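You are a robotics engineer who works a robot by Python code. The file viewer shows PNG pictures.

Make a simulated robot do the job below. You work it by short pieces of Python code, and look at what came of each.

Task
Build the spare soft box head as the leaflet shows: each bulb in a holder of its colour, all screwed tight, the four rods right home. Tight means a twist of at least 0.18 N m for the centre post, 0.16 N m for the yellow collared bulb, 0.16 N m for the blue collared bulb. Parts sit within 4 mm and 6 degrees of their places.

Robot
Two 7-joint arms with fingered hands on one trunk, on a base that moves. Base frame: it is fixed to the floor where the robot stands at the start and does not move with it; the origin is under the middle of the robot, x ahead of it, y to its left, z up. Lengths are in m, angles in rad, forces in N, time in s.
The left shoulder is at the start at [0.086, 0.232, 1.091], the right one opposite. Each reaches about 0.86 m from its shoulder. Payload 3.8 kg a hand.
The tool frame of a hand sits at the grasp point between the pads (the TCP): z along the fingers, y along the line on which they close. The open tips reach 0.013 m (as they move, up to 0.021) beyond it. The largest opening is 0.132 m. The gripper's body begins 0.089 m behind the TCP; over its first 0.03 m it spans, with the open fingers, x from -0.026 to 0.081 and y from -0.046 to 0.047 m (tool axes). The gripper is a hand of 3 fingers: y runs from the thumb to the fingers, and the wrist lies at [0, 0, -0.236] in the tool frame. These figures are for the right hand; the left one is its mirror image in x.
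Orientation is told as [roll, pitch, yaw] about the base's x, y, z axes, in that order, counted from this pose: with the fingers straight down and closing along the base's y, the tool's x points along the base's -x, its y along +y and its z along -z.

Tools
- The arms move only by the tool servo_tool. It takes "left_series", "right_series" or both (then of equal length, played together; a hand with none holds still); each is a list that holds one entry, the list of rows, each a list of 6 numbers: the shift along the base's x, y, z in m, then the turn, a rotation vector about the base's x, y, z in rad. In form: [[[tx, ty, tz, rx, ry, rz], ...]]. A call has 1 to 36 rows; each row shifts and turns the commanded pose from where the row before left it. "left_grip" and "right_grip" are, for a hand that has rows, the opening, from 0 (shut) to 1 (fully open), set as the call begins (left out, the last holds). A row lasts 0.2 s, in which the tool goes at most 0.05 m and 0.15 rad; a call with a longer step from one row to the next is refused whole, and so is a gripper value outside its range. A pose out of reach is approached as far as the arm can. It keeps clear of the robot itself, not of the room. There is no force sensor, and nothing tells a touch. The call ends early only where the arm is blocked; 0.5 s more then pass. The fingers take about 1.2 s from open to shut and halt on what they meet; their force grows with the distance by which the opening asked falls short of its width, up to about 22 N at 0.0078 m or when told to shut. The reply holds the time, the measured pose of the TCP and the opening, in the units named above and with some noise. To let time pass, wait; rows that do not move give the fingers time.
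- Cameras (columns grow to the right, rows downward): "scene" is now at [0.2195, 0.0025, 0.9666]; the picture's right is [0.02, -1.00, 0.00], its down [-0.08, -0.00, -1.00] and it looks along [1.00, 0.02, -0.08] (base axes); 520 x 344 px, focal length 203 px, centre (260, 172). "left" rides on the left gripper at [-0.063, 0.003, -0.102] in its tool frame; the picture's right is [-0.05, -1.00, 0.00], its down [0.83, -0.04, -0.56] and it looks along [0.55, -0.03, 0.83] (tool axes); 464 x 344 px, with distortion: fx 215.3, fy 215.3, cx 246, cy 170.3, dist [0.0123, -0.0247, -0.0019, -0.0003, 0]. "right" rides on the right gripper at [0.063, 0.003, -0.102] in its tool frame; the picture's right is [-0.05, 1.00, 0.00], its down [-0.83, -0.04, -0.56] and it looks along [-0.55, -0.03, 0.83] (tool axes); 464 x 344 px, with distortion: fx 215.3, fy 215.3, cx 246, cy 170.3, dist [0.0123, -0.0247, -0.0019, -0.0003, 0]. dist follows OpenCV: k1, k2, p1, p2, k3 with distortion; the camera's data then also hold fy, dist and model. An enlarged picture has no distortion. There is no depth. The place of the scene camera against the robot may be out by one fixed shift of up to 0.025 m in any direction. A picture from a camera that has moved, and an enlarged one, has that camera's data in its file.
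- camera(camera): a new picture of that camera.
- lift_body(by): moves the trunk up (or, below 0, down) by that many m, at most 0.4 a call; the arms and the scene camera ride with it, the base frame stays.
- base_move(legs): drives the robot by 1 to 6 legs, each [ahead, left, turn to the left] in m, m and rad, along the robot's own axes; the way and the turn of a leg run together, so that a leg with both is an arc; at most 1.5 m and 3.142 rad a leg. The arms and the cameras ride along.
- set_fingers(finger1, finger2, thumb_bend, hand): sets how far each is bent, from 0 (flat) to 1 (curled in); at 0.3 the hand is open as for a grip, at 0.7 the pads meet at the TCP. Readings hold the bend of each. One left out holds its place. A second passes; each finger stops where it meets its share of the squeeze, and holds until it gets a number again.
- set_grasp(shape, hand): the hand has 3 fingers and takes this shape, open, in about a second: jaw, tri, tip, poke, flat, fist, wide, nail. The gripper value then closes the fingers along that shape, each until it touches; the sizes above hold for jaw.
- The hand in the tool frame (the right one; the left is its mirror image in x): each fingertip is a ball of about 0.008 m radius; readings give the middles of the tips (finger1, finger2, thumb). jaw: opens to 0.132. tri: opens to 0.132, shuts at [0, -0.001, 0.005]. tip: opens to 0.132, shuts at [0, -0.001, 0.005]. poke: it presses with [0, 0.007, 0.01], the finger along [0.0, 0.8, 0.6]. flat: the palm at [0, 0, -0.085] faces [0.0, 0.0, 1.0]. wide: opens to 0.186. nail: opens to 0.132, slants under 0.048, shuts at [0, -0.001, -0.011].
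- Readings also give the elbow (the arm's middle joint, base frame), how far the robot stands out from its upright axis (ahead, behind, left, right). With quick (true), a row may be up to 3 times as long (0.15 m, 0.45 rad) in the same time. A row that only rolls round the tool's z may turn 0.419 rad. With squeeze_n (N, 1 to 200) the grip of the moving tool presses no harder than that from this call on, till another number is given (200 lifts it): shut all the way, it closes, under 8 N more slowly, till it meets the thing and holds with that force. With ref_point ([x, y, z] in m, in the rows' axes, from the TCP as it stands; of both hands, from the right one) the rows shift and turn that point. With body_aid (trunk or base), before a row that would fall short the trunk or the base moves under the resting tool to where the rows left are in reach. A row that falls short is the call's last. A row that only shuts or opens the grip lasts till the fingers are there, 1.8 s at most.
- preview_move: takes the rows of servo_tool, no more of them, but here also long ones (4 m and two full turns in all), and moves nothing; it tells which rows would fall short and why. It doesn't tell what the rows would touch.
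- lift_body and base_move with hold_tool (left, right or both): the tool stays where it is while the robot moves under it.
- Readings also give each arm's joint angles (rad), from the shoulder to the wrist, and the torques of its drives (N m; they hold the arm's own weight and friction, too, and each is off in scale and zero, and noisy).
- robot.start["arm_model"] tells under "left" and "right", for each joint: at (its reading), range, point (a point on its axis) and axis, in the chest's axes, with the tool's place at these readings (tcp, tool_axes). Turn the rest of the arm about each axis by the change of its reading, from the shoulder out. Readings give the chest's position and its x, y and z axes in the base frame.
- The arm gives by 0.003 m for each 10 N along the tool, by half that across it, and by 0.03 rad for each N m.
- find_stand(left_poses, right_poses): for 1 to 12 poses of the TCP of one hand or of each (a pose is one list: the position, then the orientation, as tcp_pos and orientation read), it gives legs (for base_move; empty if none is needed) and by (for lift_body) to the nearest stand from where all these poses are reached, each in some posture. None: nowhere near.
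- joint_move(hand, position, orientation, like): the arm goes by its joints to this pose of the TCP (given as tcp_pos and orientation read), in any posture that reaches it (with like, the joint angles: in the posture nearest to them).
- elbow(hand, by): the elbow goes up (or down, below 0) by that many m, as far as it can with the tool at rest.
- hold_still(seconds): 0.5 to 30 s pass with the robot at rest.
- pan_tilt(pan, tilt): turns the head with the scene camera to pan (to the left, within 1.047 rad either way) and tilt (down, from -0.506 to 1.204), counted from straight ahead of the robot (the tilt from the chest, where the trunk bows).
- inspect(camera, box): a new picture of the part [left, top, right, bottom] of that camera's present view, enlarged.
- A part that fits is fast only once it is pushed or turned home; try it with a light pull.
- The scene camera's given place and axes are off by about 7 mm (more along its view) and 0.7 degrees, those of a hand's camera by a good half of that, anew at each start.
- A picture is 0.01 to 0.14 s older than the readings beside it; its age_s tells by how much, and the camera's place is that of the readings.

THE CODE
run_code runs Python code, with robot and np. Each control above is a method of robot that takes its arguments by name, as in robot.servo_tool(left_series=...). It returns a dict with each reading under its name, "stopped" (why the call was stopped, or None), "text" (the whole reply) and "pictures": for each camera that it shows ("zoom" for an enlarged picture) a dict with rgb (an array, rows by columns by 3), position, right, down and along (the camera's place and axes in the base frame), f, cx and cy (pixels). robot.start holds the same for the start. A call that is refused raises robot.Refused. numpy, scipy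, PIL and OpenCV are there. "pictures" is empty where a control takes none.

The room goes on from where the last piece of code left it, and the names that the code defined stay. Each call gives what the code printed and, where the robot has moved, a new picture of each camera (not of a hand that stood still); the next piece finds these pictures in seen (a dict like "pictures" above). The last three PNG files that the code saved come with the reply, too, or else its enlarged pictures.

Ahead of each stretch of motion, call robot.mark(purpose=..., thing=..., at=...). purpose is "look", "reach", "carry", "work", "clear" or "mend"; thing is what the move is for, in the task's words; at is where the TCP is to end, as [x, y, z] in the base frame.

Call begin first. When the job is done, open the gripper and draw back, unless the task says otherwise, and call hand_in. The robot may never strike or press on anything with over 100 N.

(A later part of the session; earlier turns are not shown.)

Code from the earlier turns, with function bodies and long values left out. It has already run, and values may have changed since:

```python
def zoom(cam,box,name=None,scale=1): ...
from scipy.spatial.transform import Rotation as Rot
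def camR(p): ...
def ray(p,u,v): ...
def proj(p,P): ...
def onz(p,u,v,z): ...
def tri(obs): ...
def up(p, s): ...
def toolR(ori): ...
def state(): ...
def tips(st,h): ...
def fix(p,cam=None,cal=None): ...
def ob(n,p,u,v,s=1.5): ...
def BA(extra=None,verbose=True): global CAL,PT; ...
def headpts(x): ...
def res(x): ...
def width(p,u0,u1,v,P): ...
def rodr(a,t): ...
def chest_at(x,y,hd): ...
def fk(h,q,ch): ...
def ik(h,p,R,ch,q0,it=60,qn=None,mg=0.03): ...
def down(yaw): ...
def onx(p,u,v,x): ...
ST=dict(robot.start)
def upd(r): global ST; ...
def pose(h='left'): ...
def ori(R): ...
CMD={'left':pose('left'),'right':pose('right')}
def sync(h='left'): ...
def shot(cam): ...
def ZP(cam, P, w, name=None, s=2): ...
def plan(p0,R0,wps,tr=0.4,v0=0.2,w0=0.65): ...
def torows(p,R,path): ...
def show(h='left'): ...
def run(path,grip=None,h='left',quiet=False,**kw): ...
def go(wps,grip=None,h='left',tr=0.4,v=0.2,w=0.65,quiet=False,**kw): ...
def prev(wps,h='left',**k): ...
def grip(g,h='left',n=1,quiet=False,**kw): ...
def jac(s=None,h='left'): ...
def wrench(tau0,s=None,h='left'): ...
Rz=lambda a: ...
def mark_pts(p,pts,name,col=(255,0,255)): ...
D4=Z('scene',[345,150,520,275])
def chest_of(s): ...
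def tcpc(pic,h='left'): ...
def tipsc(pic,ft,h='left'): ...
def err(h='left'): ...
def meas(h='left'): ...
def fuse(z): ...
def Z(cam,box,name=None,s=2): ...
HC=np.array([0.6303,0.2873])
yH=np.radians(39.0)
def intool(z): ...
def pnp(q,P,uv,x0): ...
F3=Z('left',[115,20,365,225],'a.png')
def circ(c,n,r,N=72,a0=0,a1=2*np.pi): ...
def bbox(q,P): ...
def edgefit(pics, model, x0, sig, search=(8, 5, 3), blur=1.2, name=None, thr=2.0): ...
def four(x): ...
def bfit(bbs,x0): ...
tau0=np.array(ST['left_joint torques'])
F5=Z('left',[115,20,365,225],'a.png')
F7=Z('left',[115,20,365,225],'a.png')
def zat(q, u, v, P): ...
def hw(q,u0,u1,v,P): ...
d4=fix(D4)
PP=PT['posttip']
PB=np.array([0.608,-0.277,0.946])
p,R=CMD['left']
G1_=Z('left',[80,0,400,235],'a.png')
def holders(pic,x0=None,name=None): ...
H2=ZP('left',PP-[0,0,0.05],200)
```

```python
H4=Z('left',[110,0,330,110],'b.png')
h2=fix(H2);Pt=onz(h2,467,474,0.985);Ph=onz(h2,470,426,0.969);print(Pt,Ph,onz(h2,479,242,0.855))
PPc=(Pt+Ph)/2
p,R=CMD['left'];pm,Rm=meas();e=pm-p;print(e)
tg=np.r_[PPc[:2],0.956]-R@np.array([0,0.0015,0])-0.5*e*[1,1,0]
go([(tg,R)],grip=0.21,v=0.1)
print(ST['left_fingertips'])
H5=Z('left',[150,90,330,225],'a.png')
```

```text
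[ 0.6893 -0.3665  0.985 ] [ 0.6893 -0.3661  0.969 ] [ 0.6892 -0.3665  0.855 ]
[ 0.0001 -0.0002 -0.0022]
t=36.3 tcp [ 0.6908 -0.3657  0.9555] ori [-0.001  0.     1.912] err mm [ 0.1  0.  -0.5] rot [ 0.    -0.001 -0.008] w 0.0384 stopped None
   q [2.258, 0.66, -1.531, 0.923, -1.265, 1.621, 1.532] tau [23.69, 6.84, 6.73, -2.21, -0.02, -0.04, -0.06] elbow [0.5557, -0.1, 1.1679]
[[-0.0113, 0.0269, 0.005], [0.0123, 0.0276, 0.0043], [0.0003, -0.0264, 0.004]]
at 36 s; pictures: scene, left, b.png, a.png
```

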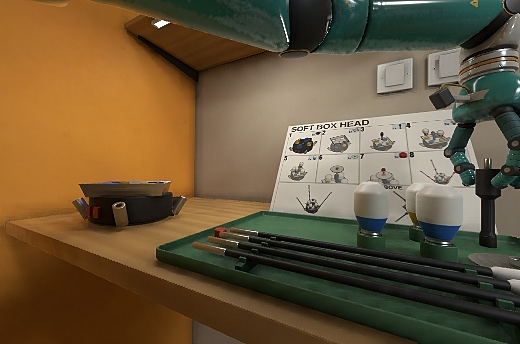

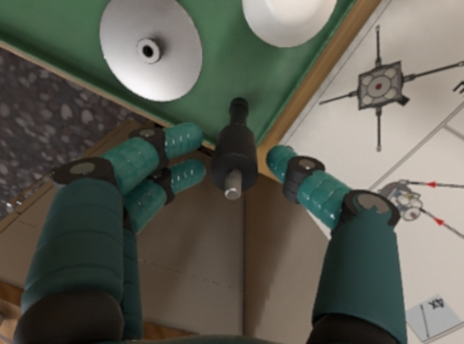

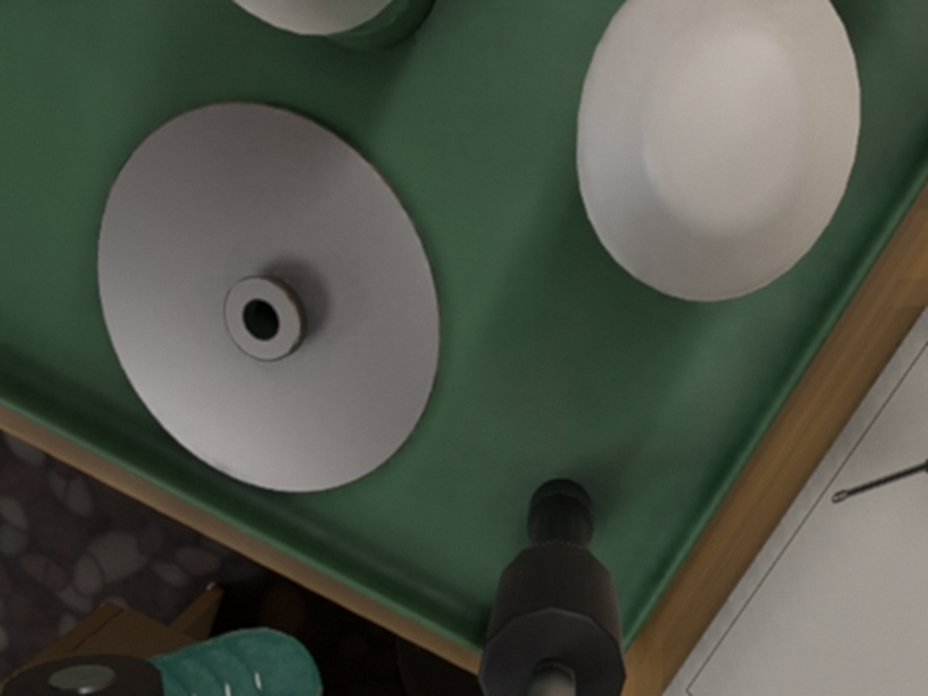

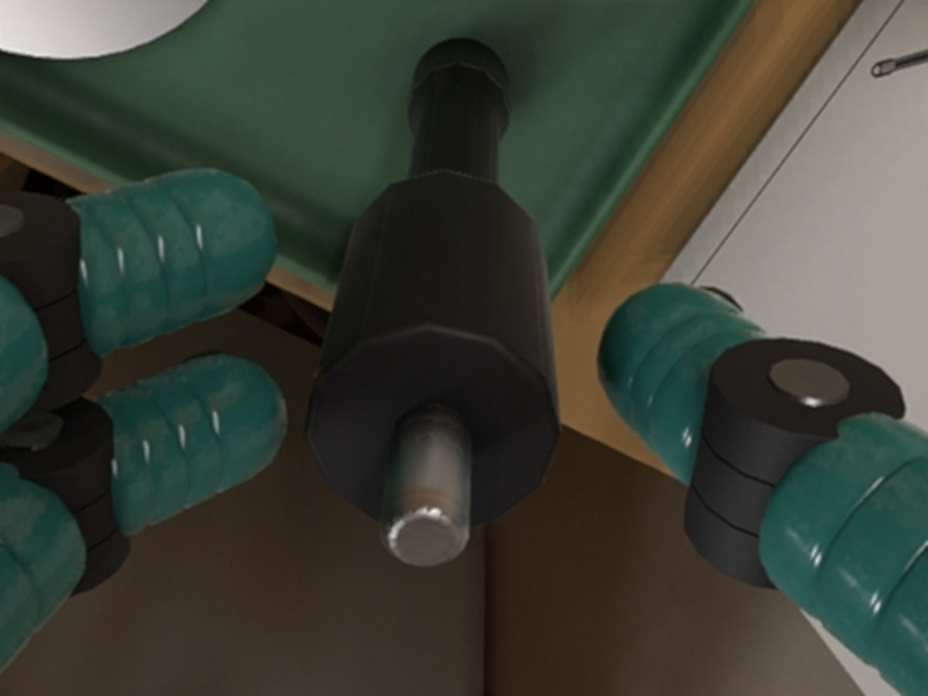

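```python
q=intool(H5);print('before',onz(q,425,537,-0.0295),onz(q,433,425,-0.0135),onz(q,461,87,0.1005))
grip(0.0,n=1,squeeze_n=6)
print(ST['left_fingertips'])
p,R=CMD['left']
robot.mark(purpose='carry',thing='centre post',at=[0.6303,0.287,1.025])
go([(p+[0,0,0.02],R)],v=0.06,grip=0.0,squeeze_n=200)
print(ST['left_fingertips'])
H6=Z('left',[150,90,330,225],'a.png')
H7=Z('scene',[400,130,520,260],'b.png')
```

```text
before [ 0.0002  0.001  -0.0295] [-0.001   0.0011 -0.0135] [0.0002 0.0012 0.1005]
t=37.6 tcp [ 0.6909 -0.3659  0.9556] ori [-0.001  0.     1.912] err mm [ 0.2 -0.2 -0.4] rot [ 0.    -0.001 -0.008] w 0.0176 stopped None
   q [2.258, 0.66, -1.531, 0.923, -1.265, 1.621, 1.532] tau [23.05, 6.04, 6.7, -1.93, -0.05, -0.08, -0.05] elbow [0.553, -0.1007, 1.1685]
[[-0.0115, 0.0183, 0.0052], [0.0126, 0.0178, 0.0046], [0.0003, -0.0183, 0.0038]]
t=38.7 tcp [ 0.6909 -0.3661  0.9746] ori [-0.001  0.002  1.912] err mm [ 0.2 -0.4 -1.4] rot [-0.002 -0.002 -0.008] w 0.0168 stopped None
   q [2.288, 0.651, -1.522, 0.885, -1.257, 1.658, 1.515] tau [24.28, 5.71, 6.59, -2.54, -0.03, 0.09, -0.12] elbow [0.5529, -0.1014, 1.175]
[[-0.0112, 0.0165, 0.0049], [0.0116, 0.0172, 0.0053], [0.0003, -0.0155, 0.0047]]
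at 39 s; pictures: scene, left, a.png, b.png
```

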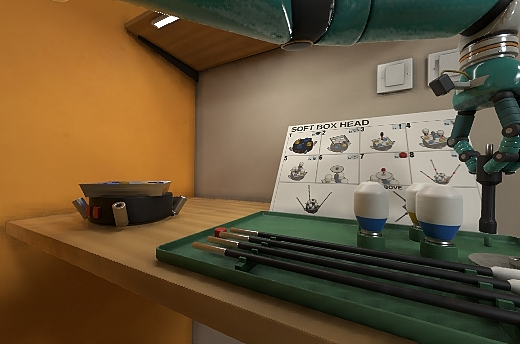

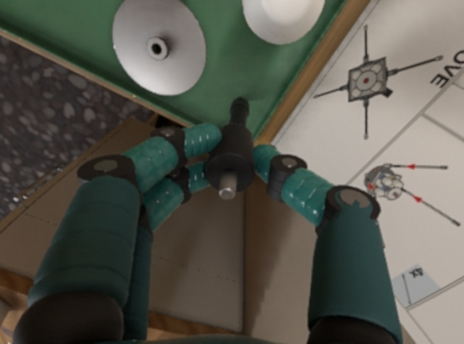

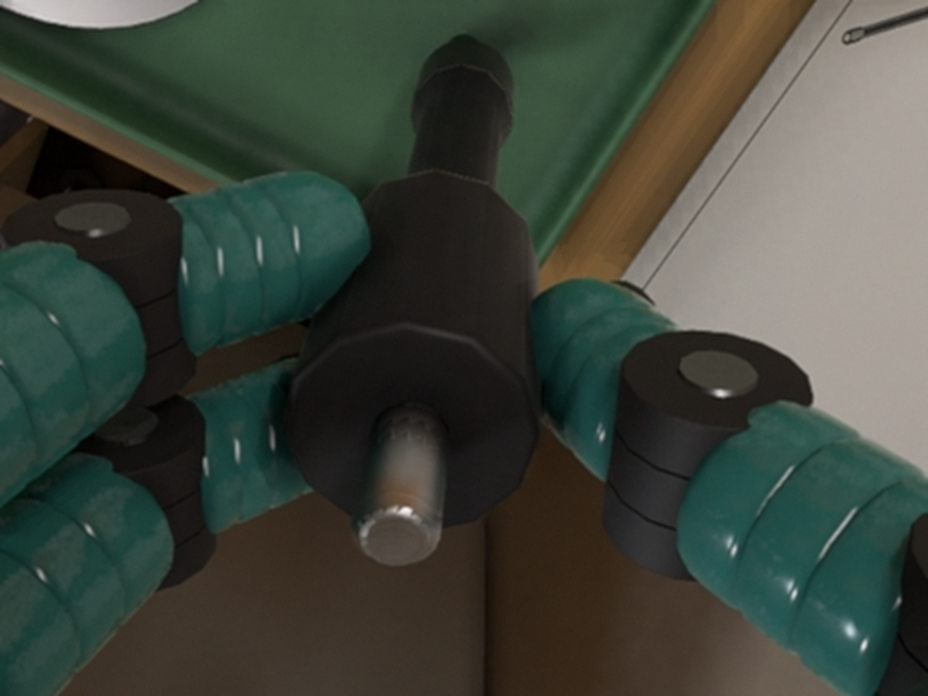

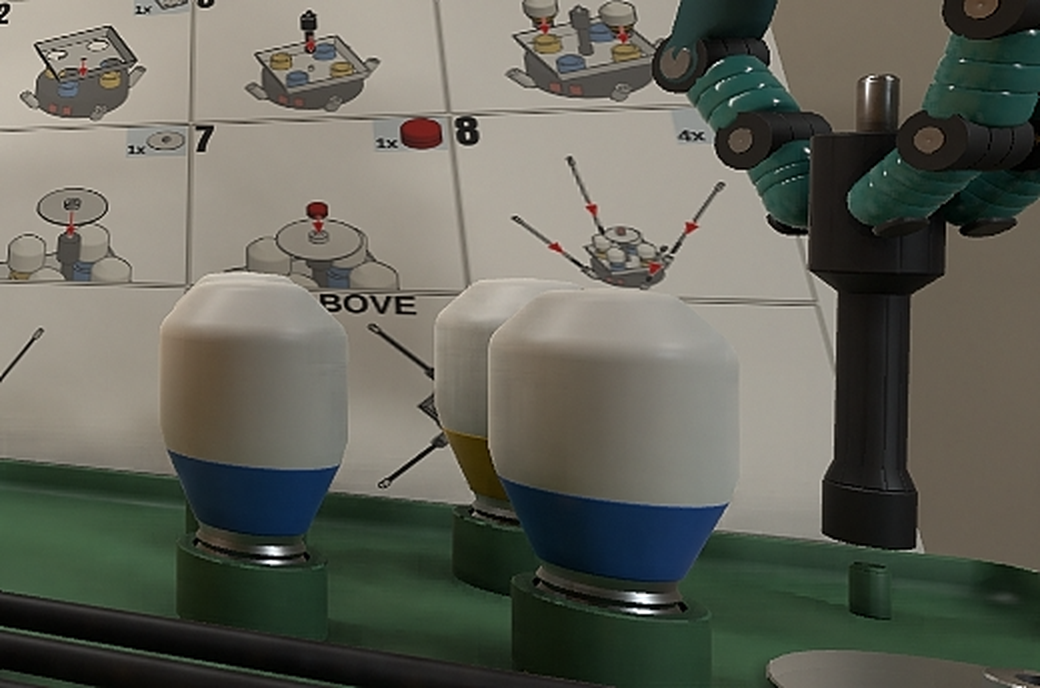

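```python
def axis_frame(a):
    # rotation (in the tool frame) that takes tool z to the part's axis a
    a=a/np.linalg.norm(a);v=np.cross([0,0,1],a);s=np.linalg.norm(v)
    return np.eye(3) if s<1e-9 else Rot.from_rotvec(v/s*np.arctan2(s,a[2])).as_matrix()
q=intool(H6);tp=onz(q,398,537,-0.0295);hp=onz(q,413,427,-0.0135);ft=onz(q,464,87,0.1005);print(tp,hp,ft)
h7=fix(H7);pm,Rm=meas()
for n,P,uv in [('tip',tp,(878,77)),('foot',ft,(869,541))]:print(n,proj(h7,pm+Rm@P),uv)
ax=ft-(tp+hp)/2;AF=axis_frame(ax);print(ax/np.linalg.norm(ax))
def part_pose(P,yaw,ref,AF):
    R=down(yaw)@AF.T;return np.array(P)-R@ref,R
HC=np.array([0.6302,0.2870]);yH=0.678
p,R=CMD['left']
wp=[(p+[-0.004,0,0.06],R),(np.r_[p[:2],1.062]+[-0.02,0.035,0],down(np.radians(120))),((0.63,0.02,1.062),down(np.radians(175))),(part_pose(np.r_[HC+[0,-0.03],0.958],np.radians(225),ft,AF)),(*part_pose(np.r_[HC,0.945],np.radians(232),ft,AF),0.1),(*part_pose(np.r_[HC,0.930],np.radians(232),ft,AF),0.06)]
prev(wp)
```

```text
[ 0.0003  0.0034 -0.0295] [-0.0006  0.0031 -0.0135] [0.0002 0.0007 0.1005]
tip [[874.3286  82.5728]] (878, 77)
foot [[864.0737 541.8946]] (869, 541)
[ 0.0029 -0.0209  0.9998]
every row is in reach
left fingertips at the last pose, as now bent (base frame): [[0.634, 0.269, 1.026], [0.648, 0.288, 1.025], [0.615, 0.299, 1.026]]
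at 39 s; pictures: scene
```

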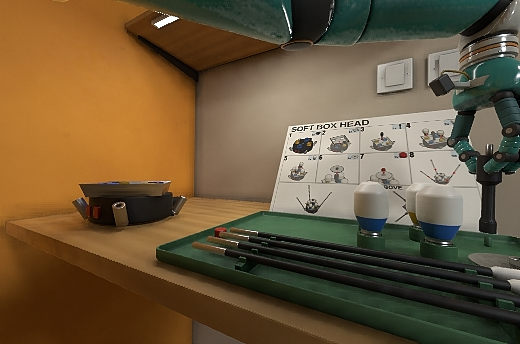

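```python
go(wp,v=0.22)
I1=Z('left',[160,50,320,170],'a.png')
I2=Z('scene',[70,115,190,215],'b.png')
print(holders(I1))
print([l for l in ST['text'].split('\n') if 'allow' in l])
```

```text
t=43.6 tcp [0.6286 0.2879 1.0304] ori [ 0.016 -0.003 -2.239] err mm [ 0.5 -0.9 -0.1] rot [ 0.003  0.004 -0.005] w 0.0168 stopped None
   q [1.906, 2.285, -1.288, 1.508, -1.26, 1.817, 2.648] tau [1.68, 4.07, 8.39, -1.55, -0.02, -0.07, -0.11] elbow [0.3406, 0.3114, 1.1791]
(array([0.6314, 0.2865, 0.937 , 0.6799]), np.float64(0.24351558864904504))
["left joints allow a turn about the tool's z of: [5.585, -0.349]"]
at 44 s; pictures: scene, left, a.png, b.png
```

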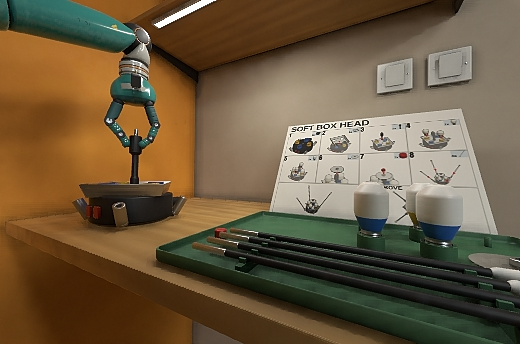

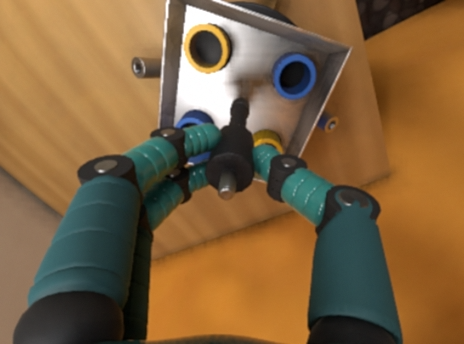

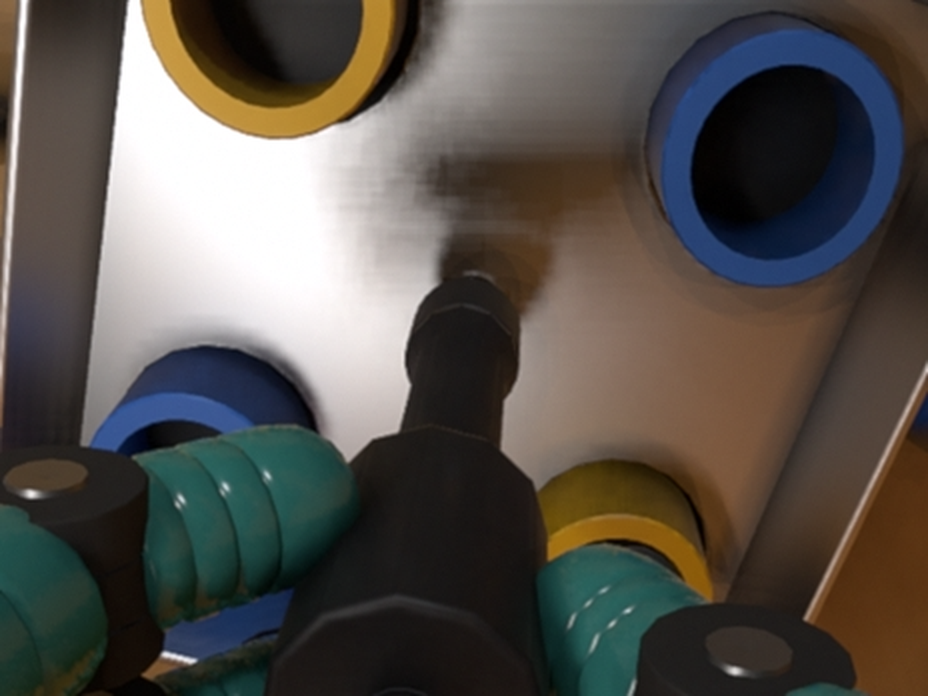

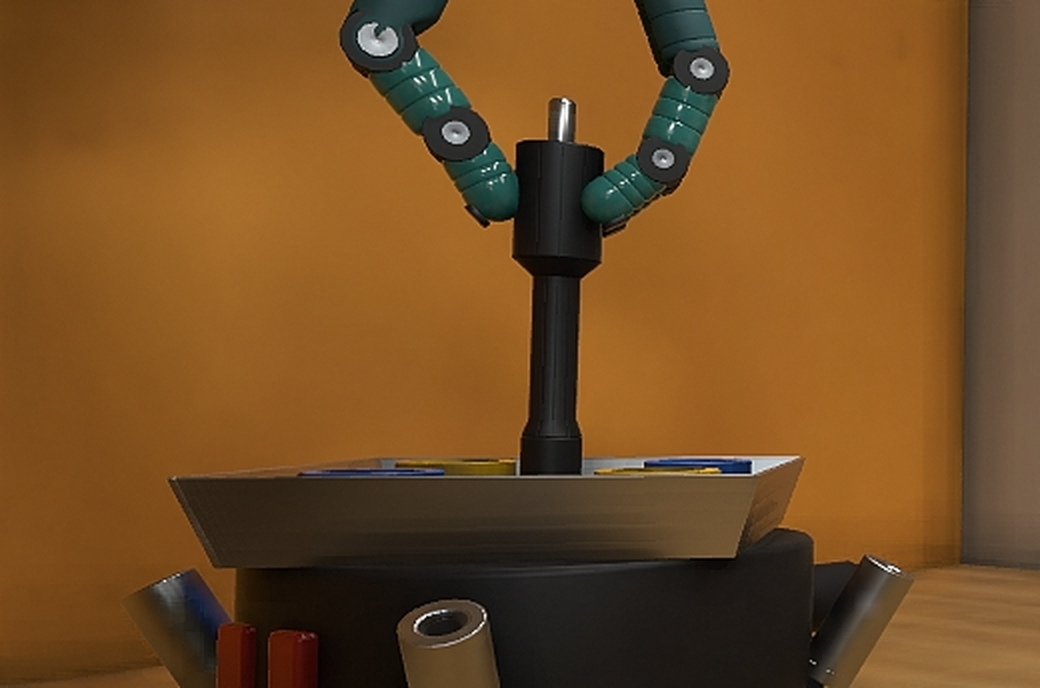

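```python
def sil(q,P0,a,s0,s1,r0,r1=None,N=14,sides=(1,-1)):
    a=np.array(a,float)/np.linalg.norm(a);r1=r0 if r1 is None else r1;out=[]
    c=q['position']-P0;h=c@a;d=c-h*a;D=np.linalg.norm(d);e=d/D;n=np.cross(a,e)
    s=np.linspace(s0,s1,N);r=np.linspace(r0,r1,N);k=(r1-r0)/(s1-s0);cs=np.clip((r+k*(h-s))/D,-1,1);sn=np.sqrt(1-cs**2)
    return [P0+s[:,None]*a+r[:,None]*(cs[:,None]*e+g*sn[:,None]*n) for g in sides]
def arc(q,P0,a,s,r,half=1.3,far=False,N=20):
    a=np.array(a,float)/np.linalg.norm(a);c=q['position']-P0;d=c-(c@a)*a;e=d/np.linalg.norm(d)*(-1 if far else 1);n=np.cross(a,e);t=np.linspace(-half,half,N)[:,None]
    return P0+s*a+r*(np.cos(t)*e+np.sin(t)*n)
I3=Z('left',[160,70,320,210])
def postfit(Ih,Is,x0,name='a.png'):
    qh,qs=fix(Ih),fix(Is)
    def model(x,k):
        P0=x[:3];a=np.array([x[3],x[4],1])
        if k==0:return [arc(qh,P0,a,0,0.0088,1.2),arc(qh,P0,a,0.114,0.0124,2.2,N=30),circ(P0+0.1295*a,a,0.0033,20)]+sil(qh,P0,a,0.025,0.05,0.0067)
        return sil(qs,P0,a,0.022,0.065,0.0067)+sil(qs,P0,a,0.106,0.112,0.0125,N=5)+sil(qs,P0,a,0.077,0.082,0.0125,N=5)+sil(qs,P0,a,0.116,0.127,0.0036,N=6)+[arc(qs,P0,a,0.114,0.0124,1.2,N=10)]
    return edgefit([qh,qs],model,x0,[.003,.003,.003,.03,.03],search=(12,6,3),name=name)
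pm,Rm=meas();f0=pm+Rm@ft
xp,m=postfit(I3,I2,np.r_[f0,0,0]);print(f0,xp,m)
xh,_=holders(I1);print(xh)
i2=fix(I2);print(proj(i2,[np.r_[xh[:2],0.924],xp[:3]]))
```

```text
[0.6314 0.2865 0.9301] [ 0.6308  0.2867  0.9307  0.0085 -0.0036] 0.9152547654326549
[0.6314 0.2865 0.937  0.6799]
[[555.1041 498.7608]
 [553.3936 479.2474]]
at 44 s; pictures: a.png
```

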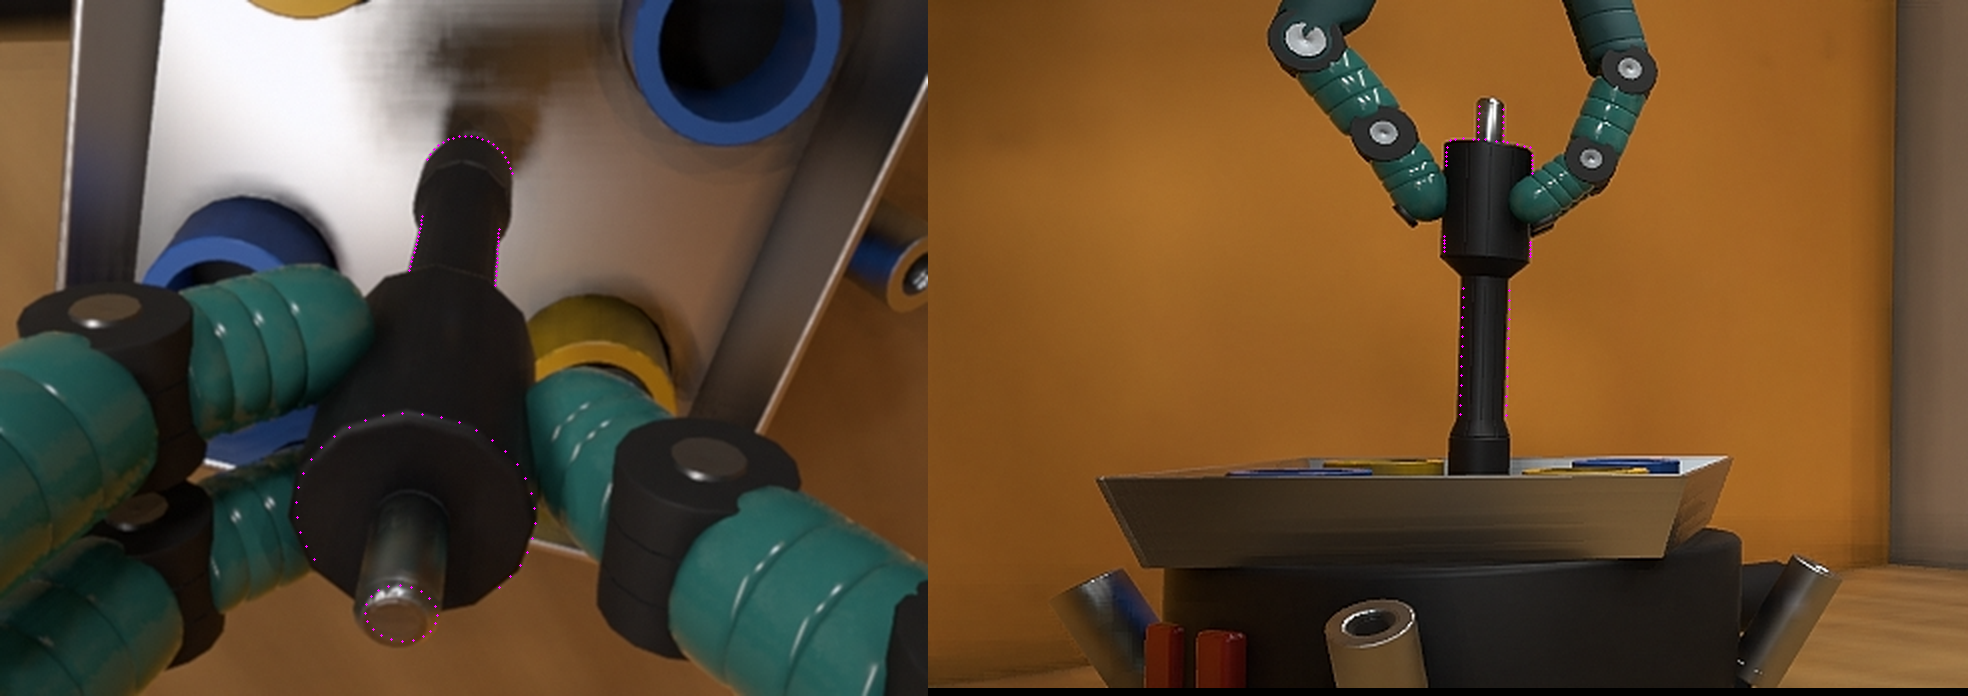

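```python
def rot_about(pose_,P,rv):
    Rr=Rot.from_rotvec(rv).as_matrix();return P+Rr@(pose_[0]-P),Rr@pose_[1]
p,R=rot_about(CMD['left'],xp[:3],[-0.004,-0.009,0]);p=p+[0.0005,-0.0002,0]
go([(p+[0,0,-0.003],R)],v=0.03,tr=0.2,quiet=True);tau0=np.array(ST['left_joint torques'])
go([(p+[0,0,-0.011],R)],v=0.025,tr=0.2);print(wrench(tau0))
I4=Z('left',[160,70,320,210],'a.png');I5=Z('scene',[70,115,190,215],'b.png')
xp2,m=postfit(I4,I5,xp+[0,0,-0.01,0,0],None);print(xp2,m,meas()[0])
```

```text
t=45.3 tcp [0.627  0.2892 1.0201] ori [ 0.026 -0.001 -2.239] err mm [-0.7  0.2  0.7] rot [ 0.002  0.004 -0.005] w 0.0168 stopped None
   q [1.906, 2.306, -1.323, 1.534, -1.25, 1.77, 2.644] tau [0.52, 3.9, 8.48, -1.89, 0.0, -0.16, -0.11] elbow [0.3312, 0.3141, 1.1806]
[-0.01 -0.17  1.2   0.04  0.03  0.03]
[0.63   0.2871 0.9198 0.0058 0.0025] 0.559351738514733 [0.6278 0.2888 1.02  ]
at 45 s; pictures: scene, left, a.png, b.png
```

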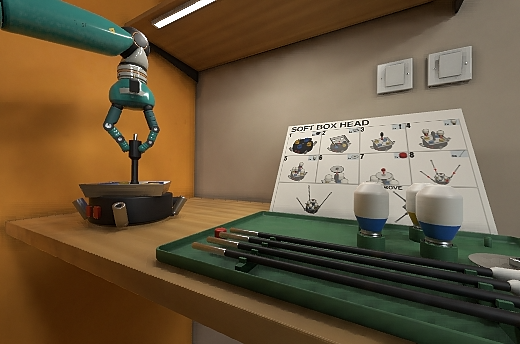

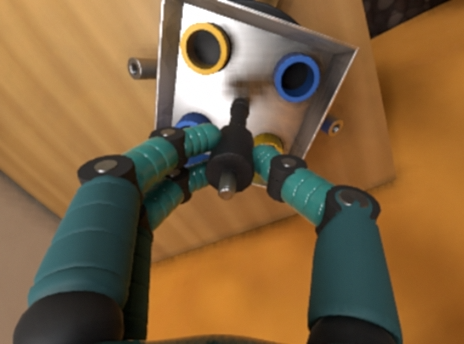

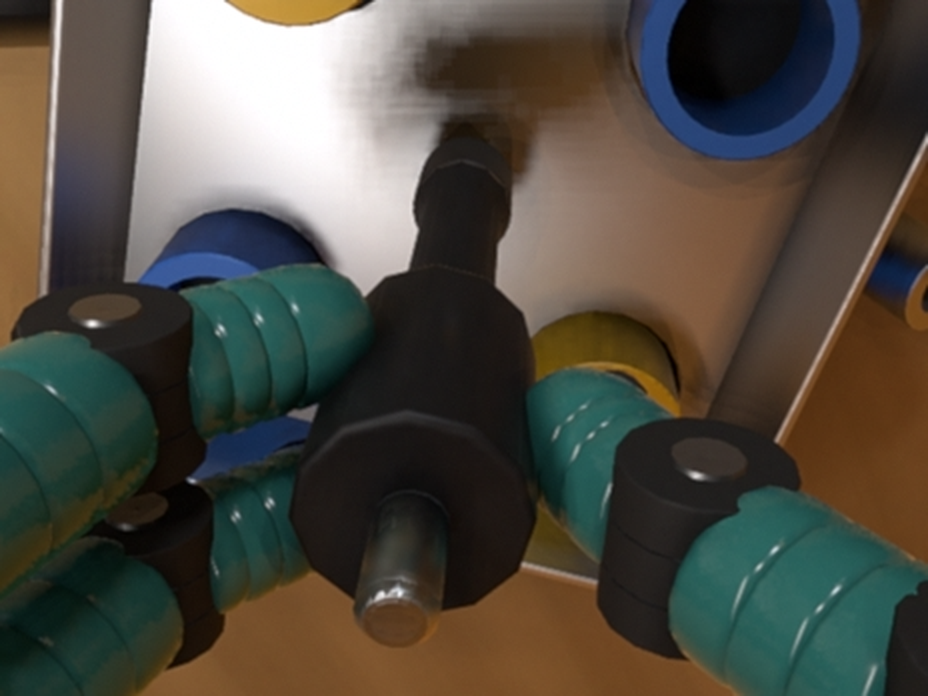

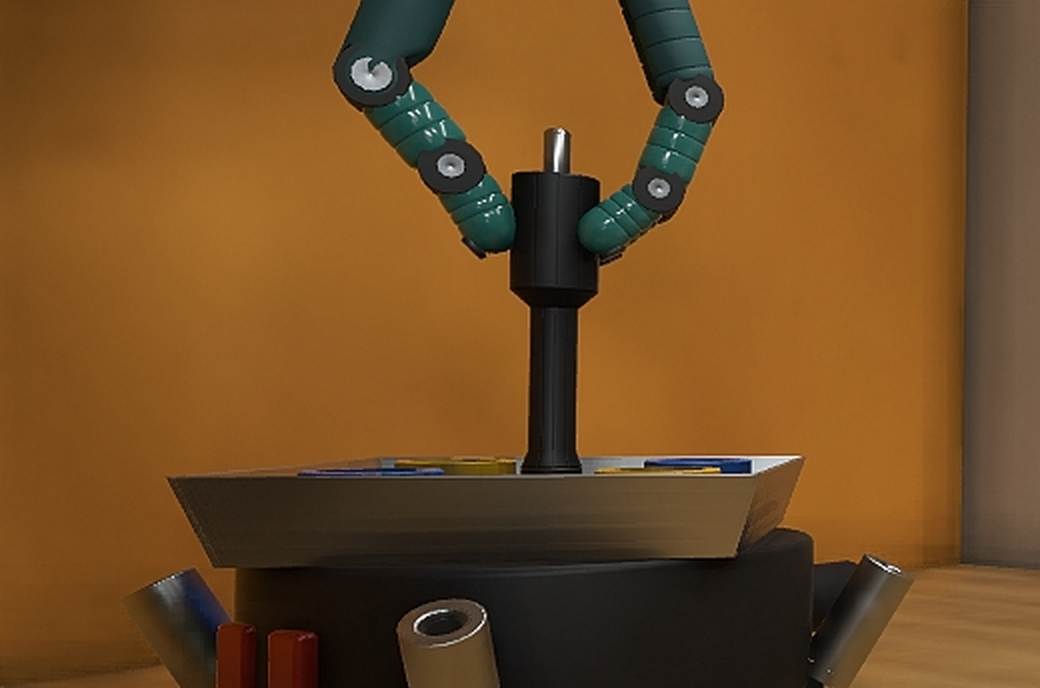

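```python
p,R=CMD['left']
go([(p+[0,0,-0.004],R)],v=0.015,tr=0.2);print(wrench(tau0))
I4=Z('left',[160,70,320,210],'a.png');I5=Z('scene',[70,115,190,215],'b.png')
xp2,m=postfit(I4,I5,xp2+[0,0,-0.003,0,0],None);print(xp2,m,meas()[0])
```

```text
t=46.1 tcp [0.6268 0.2886 1.0168] ori [ 0.03   0.001 -2.236] err mm [-0.9 -0.4  1.4] rot [ 0.001 -0.001 -0.002] w 0.0169 stopped None
   q [1.902, 2.307, -1.332, 1.539, -1.248, 1.758, 2.644] tau [-0.53, 1.57, 6.64, -2.38, -0.24, -0.68, -0.09] elbow [0.3331, 0.3146, 1.1802]
[ 4.14  0.79 -5.2  -0.06  0.4   0.04]
[ 0.6303  0.2863  0.9178  0.0004 -0.0001] 0.5905181435686189 [0.6284 0.2884 1.0165]
at 46 s; pictures: scene, a.png, b.png
```

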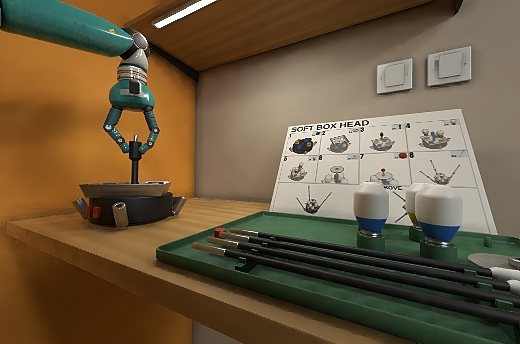

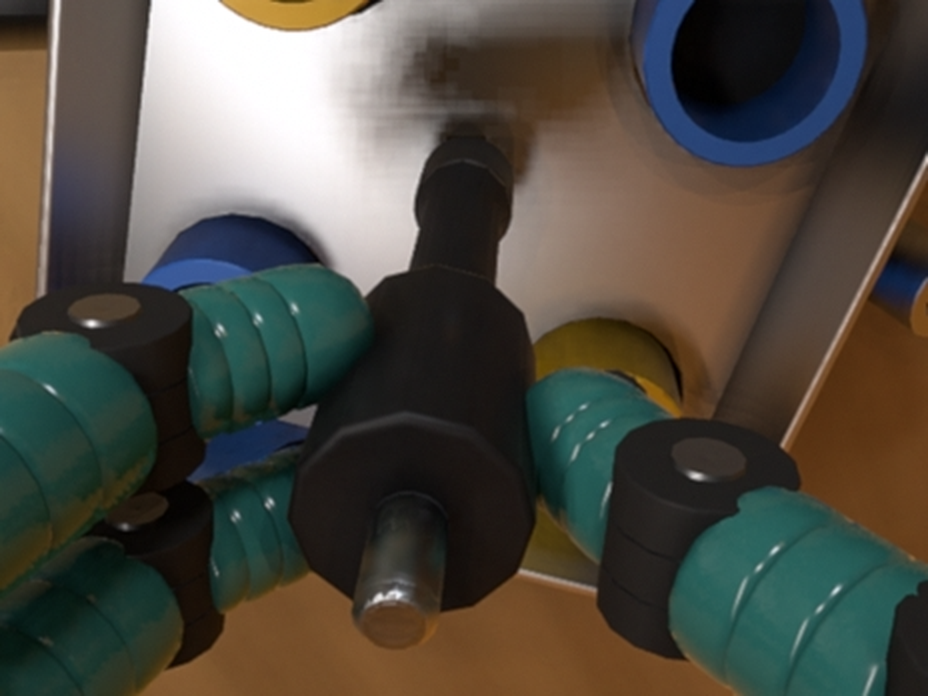

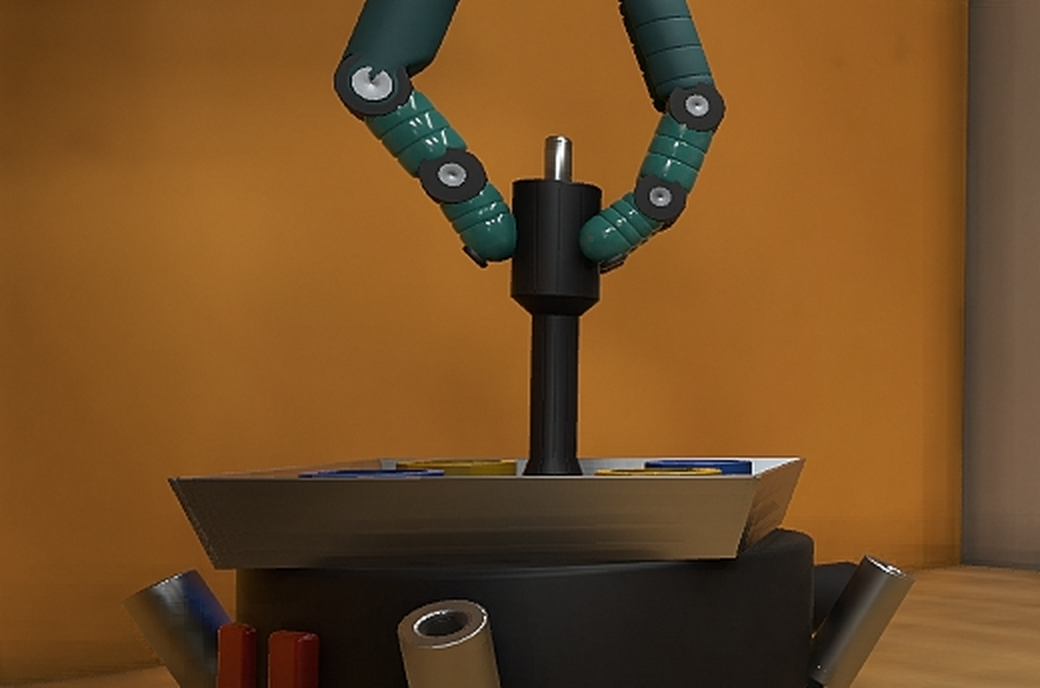

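```python
def screw_path(ref,ang,dz,step=0.145,ease=True,start=None):
    p,R=start or CMD['left'];A=p+R@np.array(ref);n=max(1,int(np.ceil(abs(ang)/step)))
    w=np.ones(n)
    if ease and n>=3 and step>0.2:w=np.r_[0.5,np.ones(n-1),0.5]
    s=np.cumsum(w)/w.sum();out=[]
    for f in s:
        q,S=rot_about((p,R),A,[0,0,ang*f]);out.append((q+[0,0,dz*f],S))
    return out
def posttop(name=None):
    z=Z('scene',[95,125,175,205],name);q=fix(z)
    def model(x,k):
        P0=np.array([x[0],x[1],x[2]]);a=np.array([x[3],0,1.])
        return sil(q,P0,a,0.022,0.065,0.0067)+[arc(q,P0,a,0.114,0.0124,1.3,N=24),arc(q,P0,a,0.13,0.003,1.0,N=8)]
    global PZ
    x,m=edgefit([q],model,[HC[0],HC[1],PZ,0],[.002,.0001,.004,.02],search=(14,6,3));PZ=x[2];return x.round(4)
PZ=0.9175;print(posttop())
robot.mark(purpose='work',thing='centre post',at=[0.630,0.287,1.012])
refP=[0,0.0028,0.005]
run(screw_path(refP,-2.0,-0.0008));print(wrench(tau0),posttop('b.png'))
I6=Z('left',[160,70,320,210],'a.png')
```

```text
[ 0.6306  0.287   0.9176 -0.0005]
t=49.3 tcp [0.6326 0.2887 1.0156] ori [0.028 0.002 2.05 ] err mm [-0.   0.2  1. ] rot [-0.001 -0.003  0.001] w 0.0173 stopped None
   q [1.997, 2.25, -1.377, 1.48, -1.292, 1.841, 0.651] tau [-0.02, 0.62, 5.58, -1.64, -0.22, -0.49, -0.11] elbow [0.3491, 0.3103, 1.1712]
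[ 3.71 -0.71 -7.77  0.27  0.55  0.01] [ 0.6309  0.287   0.9209 -0.0051]
at 49 s; pictures: scene, left, b.png, a.png
```

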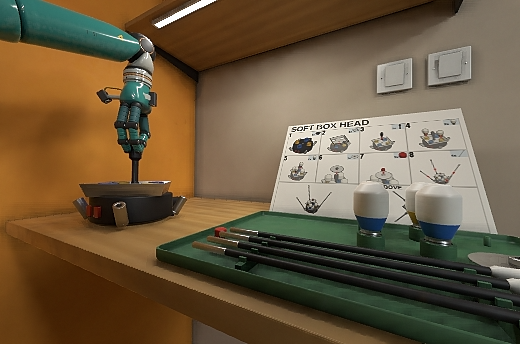

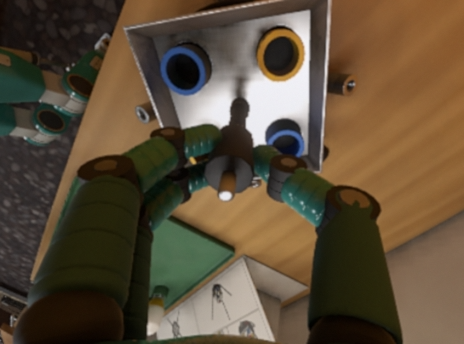

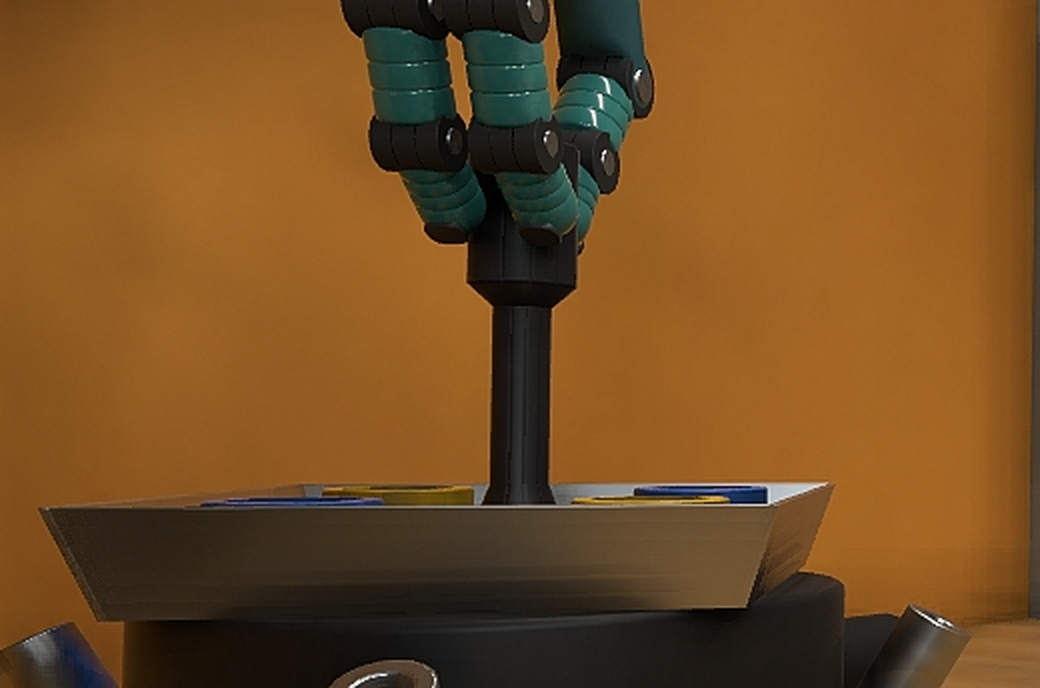

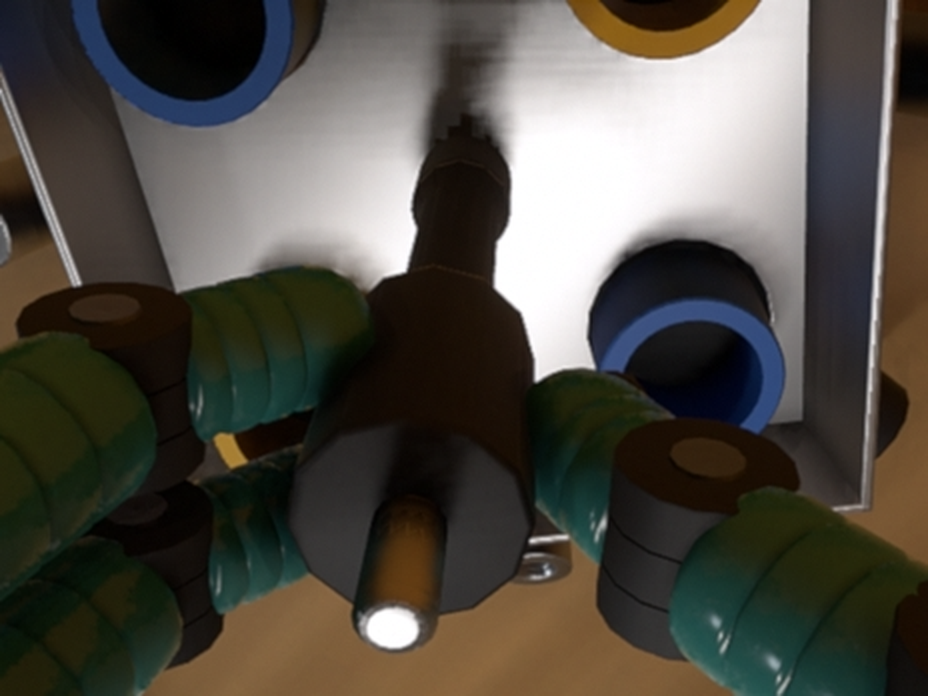

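```python
def postz(z=None,name=None):
    global PZ
    z=z or Z('scene',[95,125,175,205]);q=fix(z)
    def model(x,k):
        P0=np.array([x[0],HC[1],x[1]]);a=np.array([x[2],0,1.])
        return sil(q,P0,a,0.025,0.065,0.0067)+sil(q,P0,a,0.0703,0.0745,0.0075,0.0118,N=10)+sil(q,P0,a,0.076,0.082,0.0124,N=5)
    x,m=edgefit([q],model,[HC[0],PZ,0],[.002,.004,.02],search=(8,5,3),name=name);PZ=x[1];return x.round(4)
PZ=0.9175;print(postz(I5),postz(name='a.png'))
rows=torows(*CMD['left'],screw_path(refP,-1.2,-0.0005,0.3))
print(robot.preview_move(left_series=[rows])['text'])
```

```text
[0.6305 0.9173 0.0012] [0.6306 0.9168 0.002 ]
every row is in reach
left fingertips at the last pose, as now bent (base frame): [[0.627, 0.306, 1.009], [0.611, 0.288, 1.009], [0.644, 0.275, 1.01]]
at 49 s; pictures: scene, a.png
```

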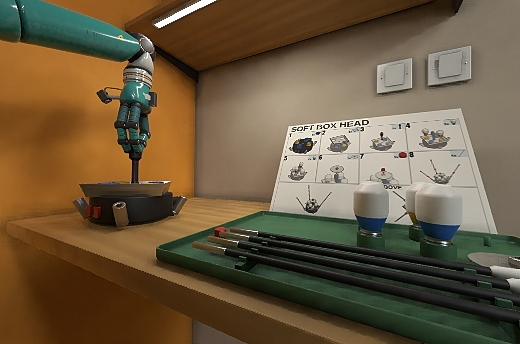

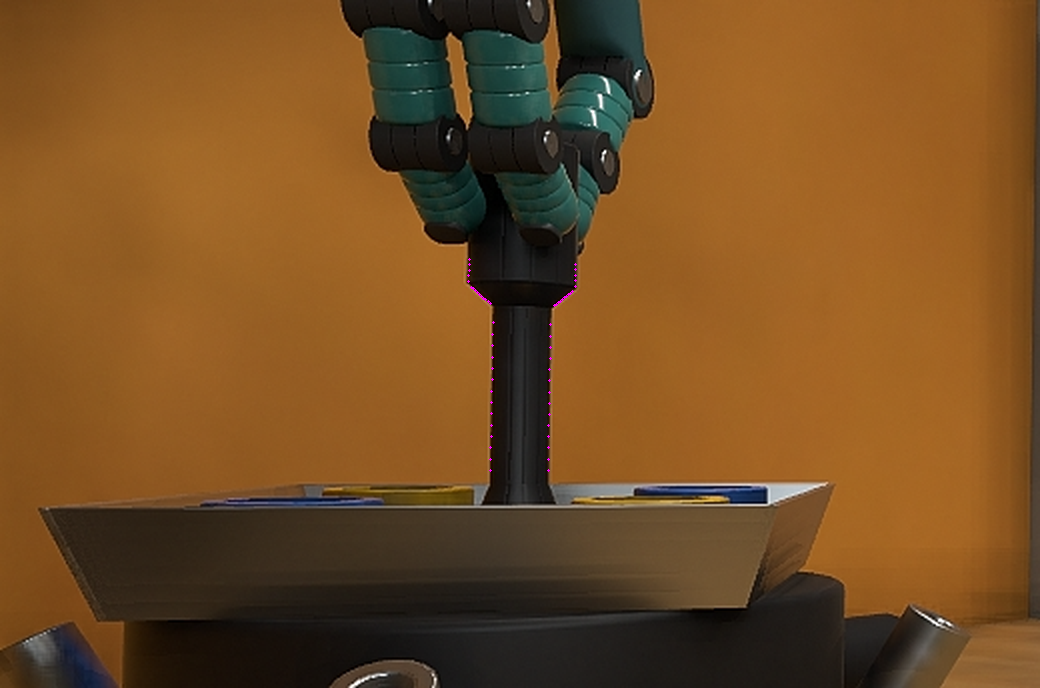

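```python
def allow():
    l=[l for l in ST['text'].split('\n') if 'allow' in l];return l
def screw(ref,ang,dz,step=0.3,grip_=None,**kw):
    try:return run(screw_path(ref,ang,dz,step),grip_,**kw)
    except robot.Refused as e:
        print('refused',e);return run(screw_path(ref,ang,dz,0.145),grip_,**kw)
screw(refP,-3.4,-0.0006);print(wrench(tau0),postz(name='b.png'),allow())
I6=Z('left',[160,70,320,210],'a.png')
```

```text
t=52.3 tcp [0.6269 0.285  1.0151] ori [ 0.037  0.    -1.347] err mm [-0.2 -1.5  1.1] rot [ 0.002 -0.006  0.004] w 0.0174 stopped None
   q [2.122, 2.302, -1.442, 1.583, -1.358, 1.827, -2.698] tau [-0.26, -0.83, 5.62, -0.87, -0.24, -0.63, -0.15] elbow [0.3367, 0.32, 1.1622]
[ 5.67 -2.84 -7.92  0.79  0.75  0.02] [ 0.6306  0.9161 -0.0004] ["left joints allow a turn about the tool's z of: [0.175, -5.76]"]
at 52 s; pictures: scene, left, b.png, a.png
```

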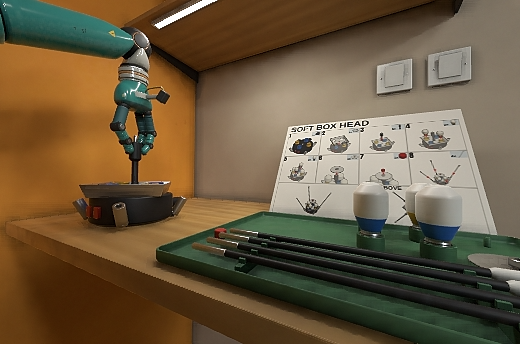

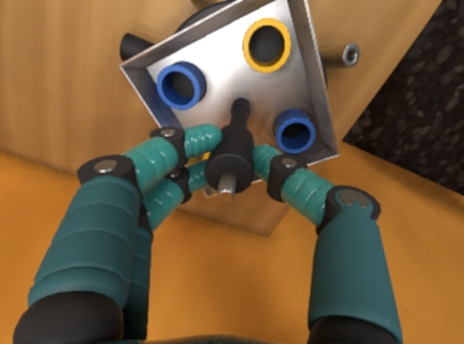

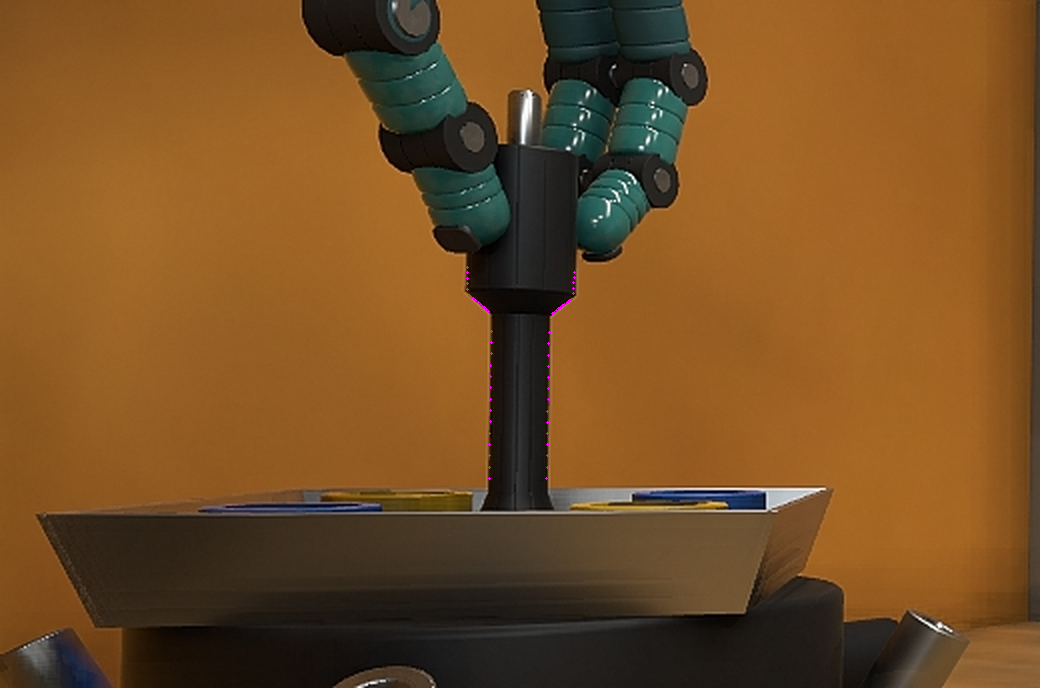

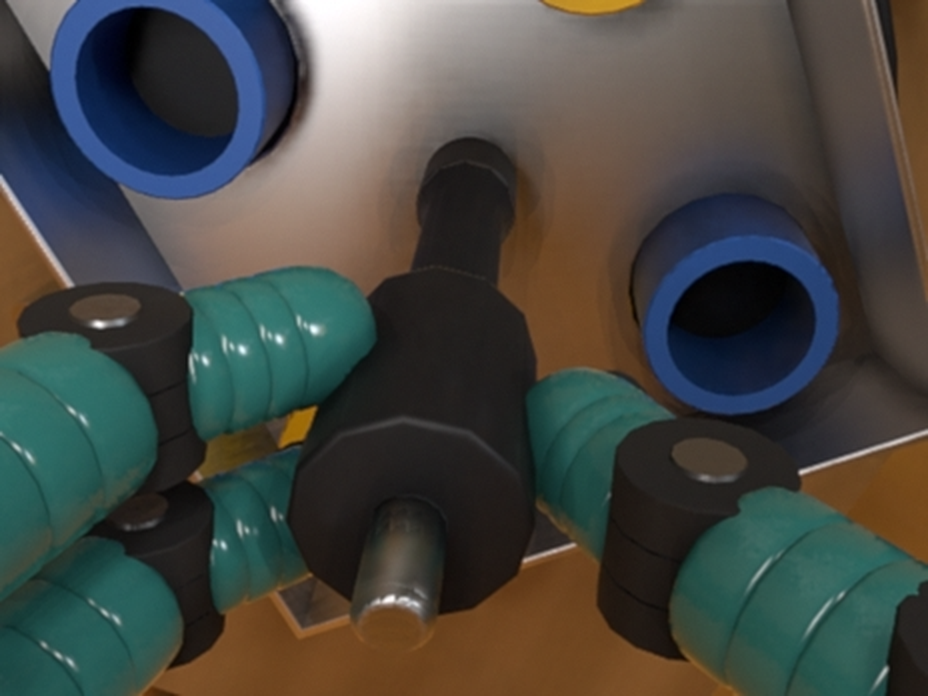

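```python
HC=np.array([0.6306,0.2867])
def yawof(R):return ori(R)[2]
def regrip_path(C,ref,ang,z,step=0.38):
    # from the present command: one row to let go, then wind back about the vertical through C, tool upright
    p,R=CMD['left'];y0=yawof(R);n=int(np.ceil(abs(ang)/step));w=np.r_[0.5,np.ones(n-1),0.5] if n>1 else np.ones(1)
    R0_=down(y0);p0=np.r_[C[:2],z]-R0_@np.array([ref[0],ref[1],0]);out=[(p,R)]
    if Rot.from_matrix(R0_@R.T).magnitude()>0.004 or np.linalg.norm(p0-p)>0.002:out.append((p0,R0_))
    for f in np.cumsum(w)/w.sum():
        S=down(y0+ang*f);out.append((np.r_[C[:2],z]-S@np.array([ref[0],ref[1],0]),S))
    return out
def t7():return ST['left_joint torques'][6]
run(regrip_path(HC,refP,5.6,PZ+0.0995),grip=0.2);print(allow(),postz())
tauF=np.array(ST['left_joint torques'])
I7=Z('left',[160,70,320,210],'a.png')
run([CMD['left']]+screw_path(refP,-5.6,-0.0013,0.33),grip=0.0,squeeze_n=12);print(wrench(tauF),postz(name='b.png'),allow())
```

```text
t=57.1 tcp [0.6277 0.2879 1.0163] ori [-0.002  0.001 -2.034] err mm [-0.4 -0.1  0.7] rot [0.002 0.001 0.   ] w 0.0377 stopped None
   q [1.58, 2.328, -1.173, 1.527, -1.126, 1.66, 2.81] tau [0.67, 10.03, 8.12, -3.46, 0.05, -0.16, -0.06] elbow [0.3326, 0.3008, 1.213]
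["left joints allow a turn about the tool's z of: [5.76, -0.175]"] [ 0.6304  0.9161 -0.0006]
t=62.3 tcp [0.6276 0.2863 1.0126] ori [ 0.005  0.004 -1.351] err mm [-0.3  0.2 -1.7] rot [ 0.005 -0.004 -0.   ] w 0.018 stopped None
   q [2.044, 2.285, -1.408, 1.553, -1.323, 1.82, -2.717] tau [0.75, -0.86, 8.24, -0.66, 0.41, -0.62, -0.14] elbow [0.3414, 0.3127, 1.1699]
[  8.78 -10.7   -1.66   1.98   1.61  -0.07] [0.6303 0.9149 0.0023] ["left joints allow a turn about the tool's z of: [0.175, -5.76]"]
at 62 s; pictures: scene, a.png, b.png
```

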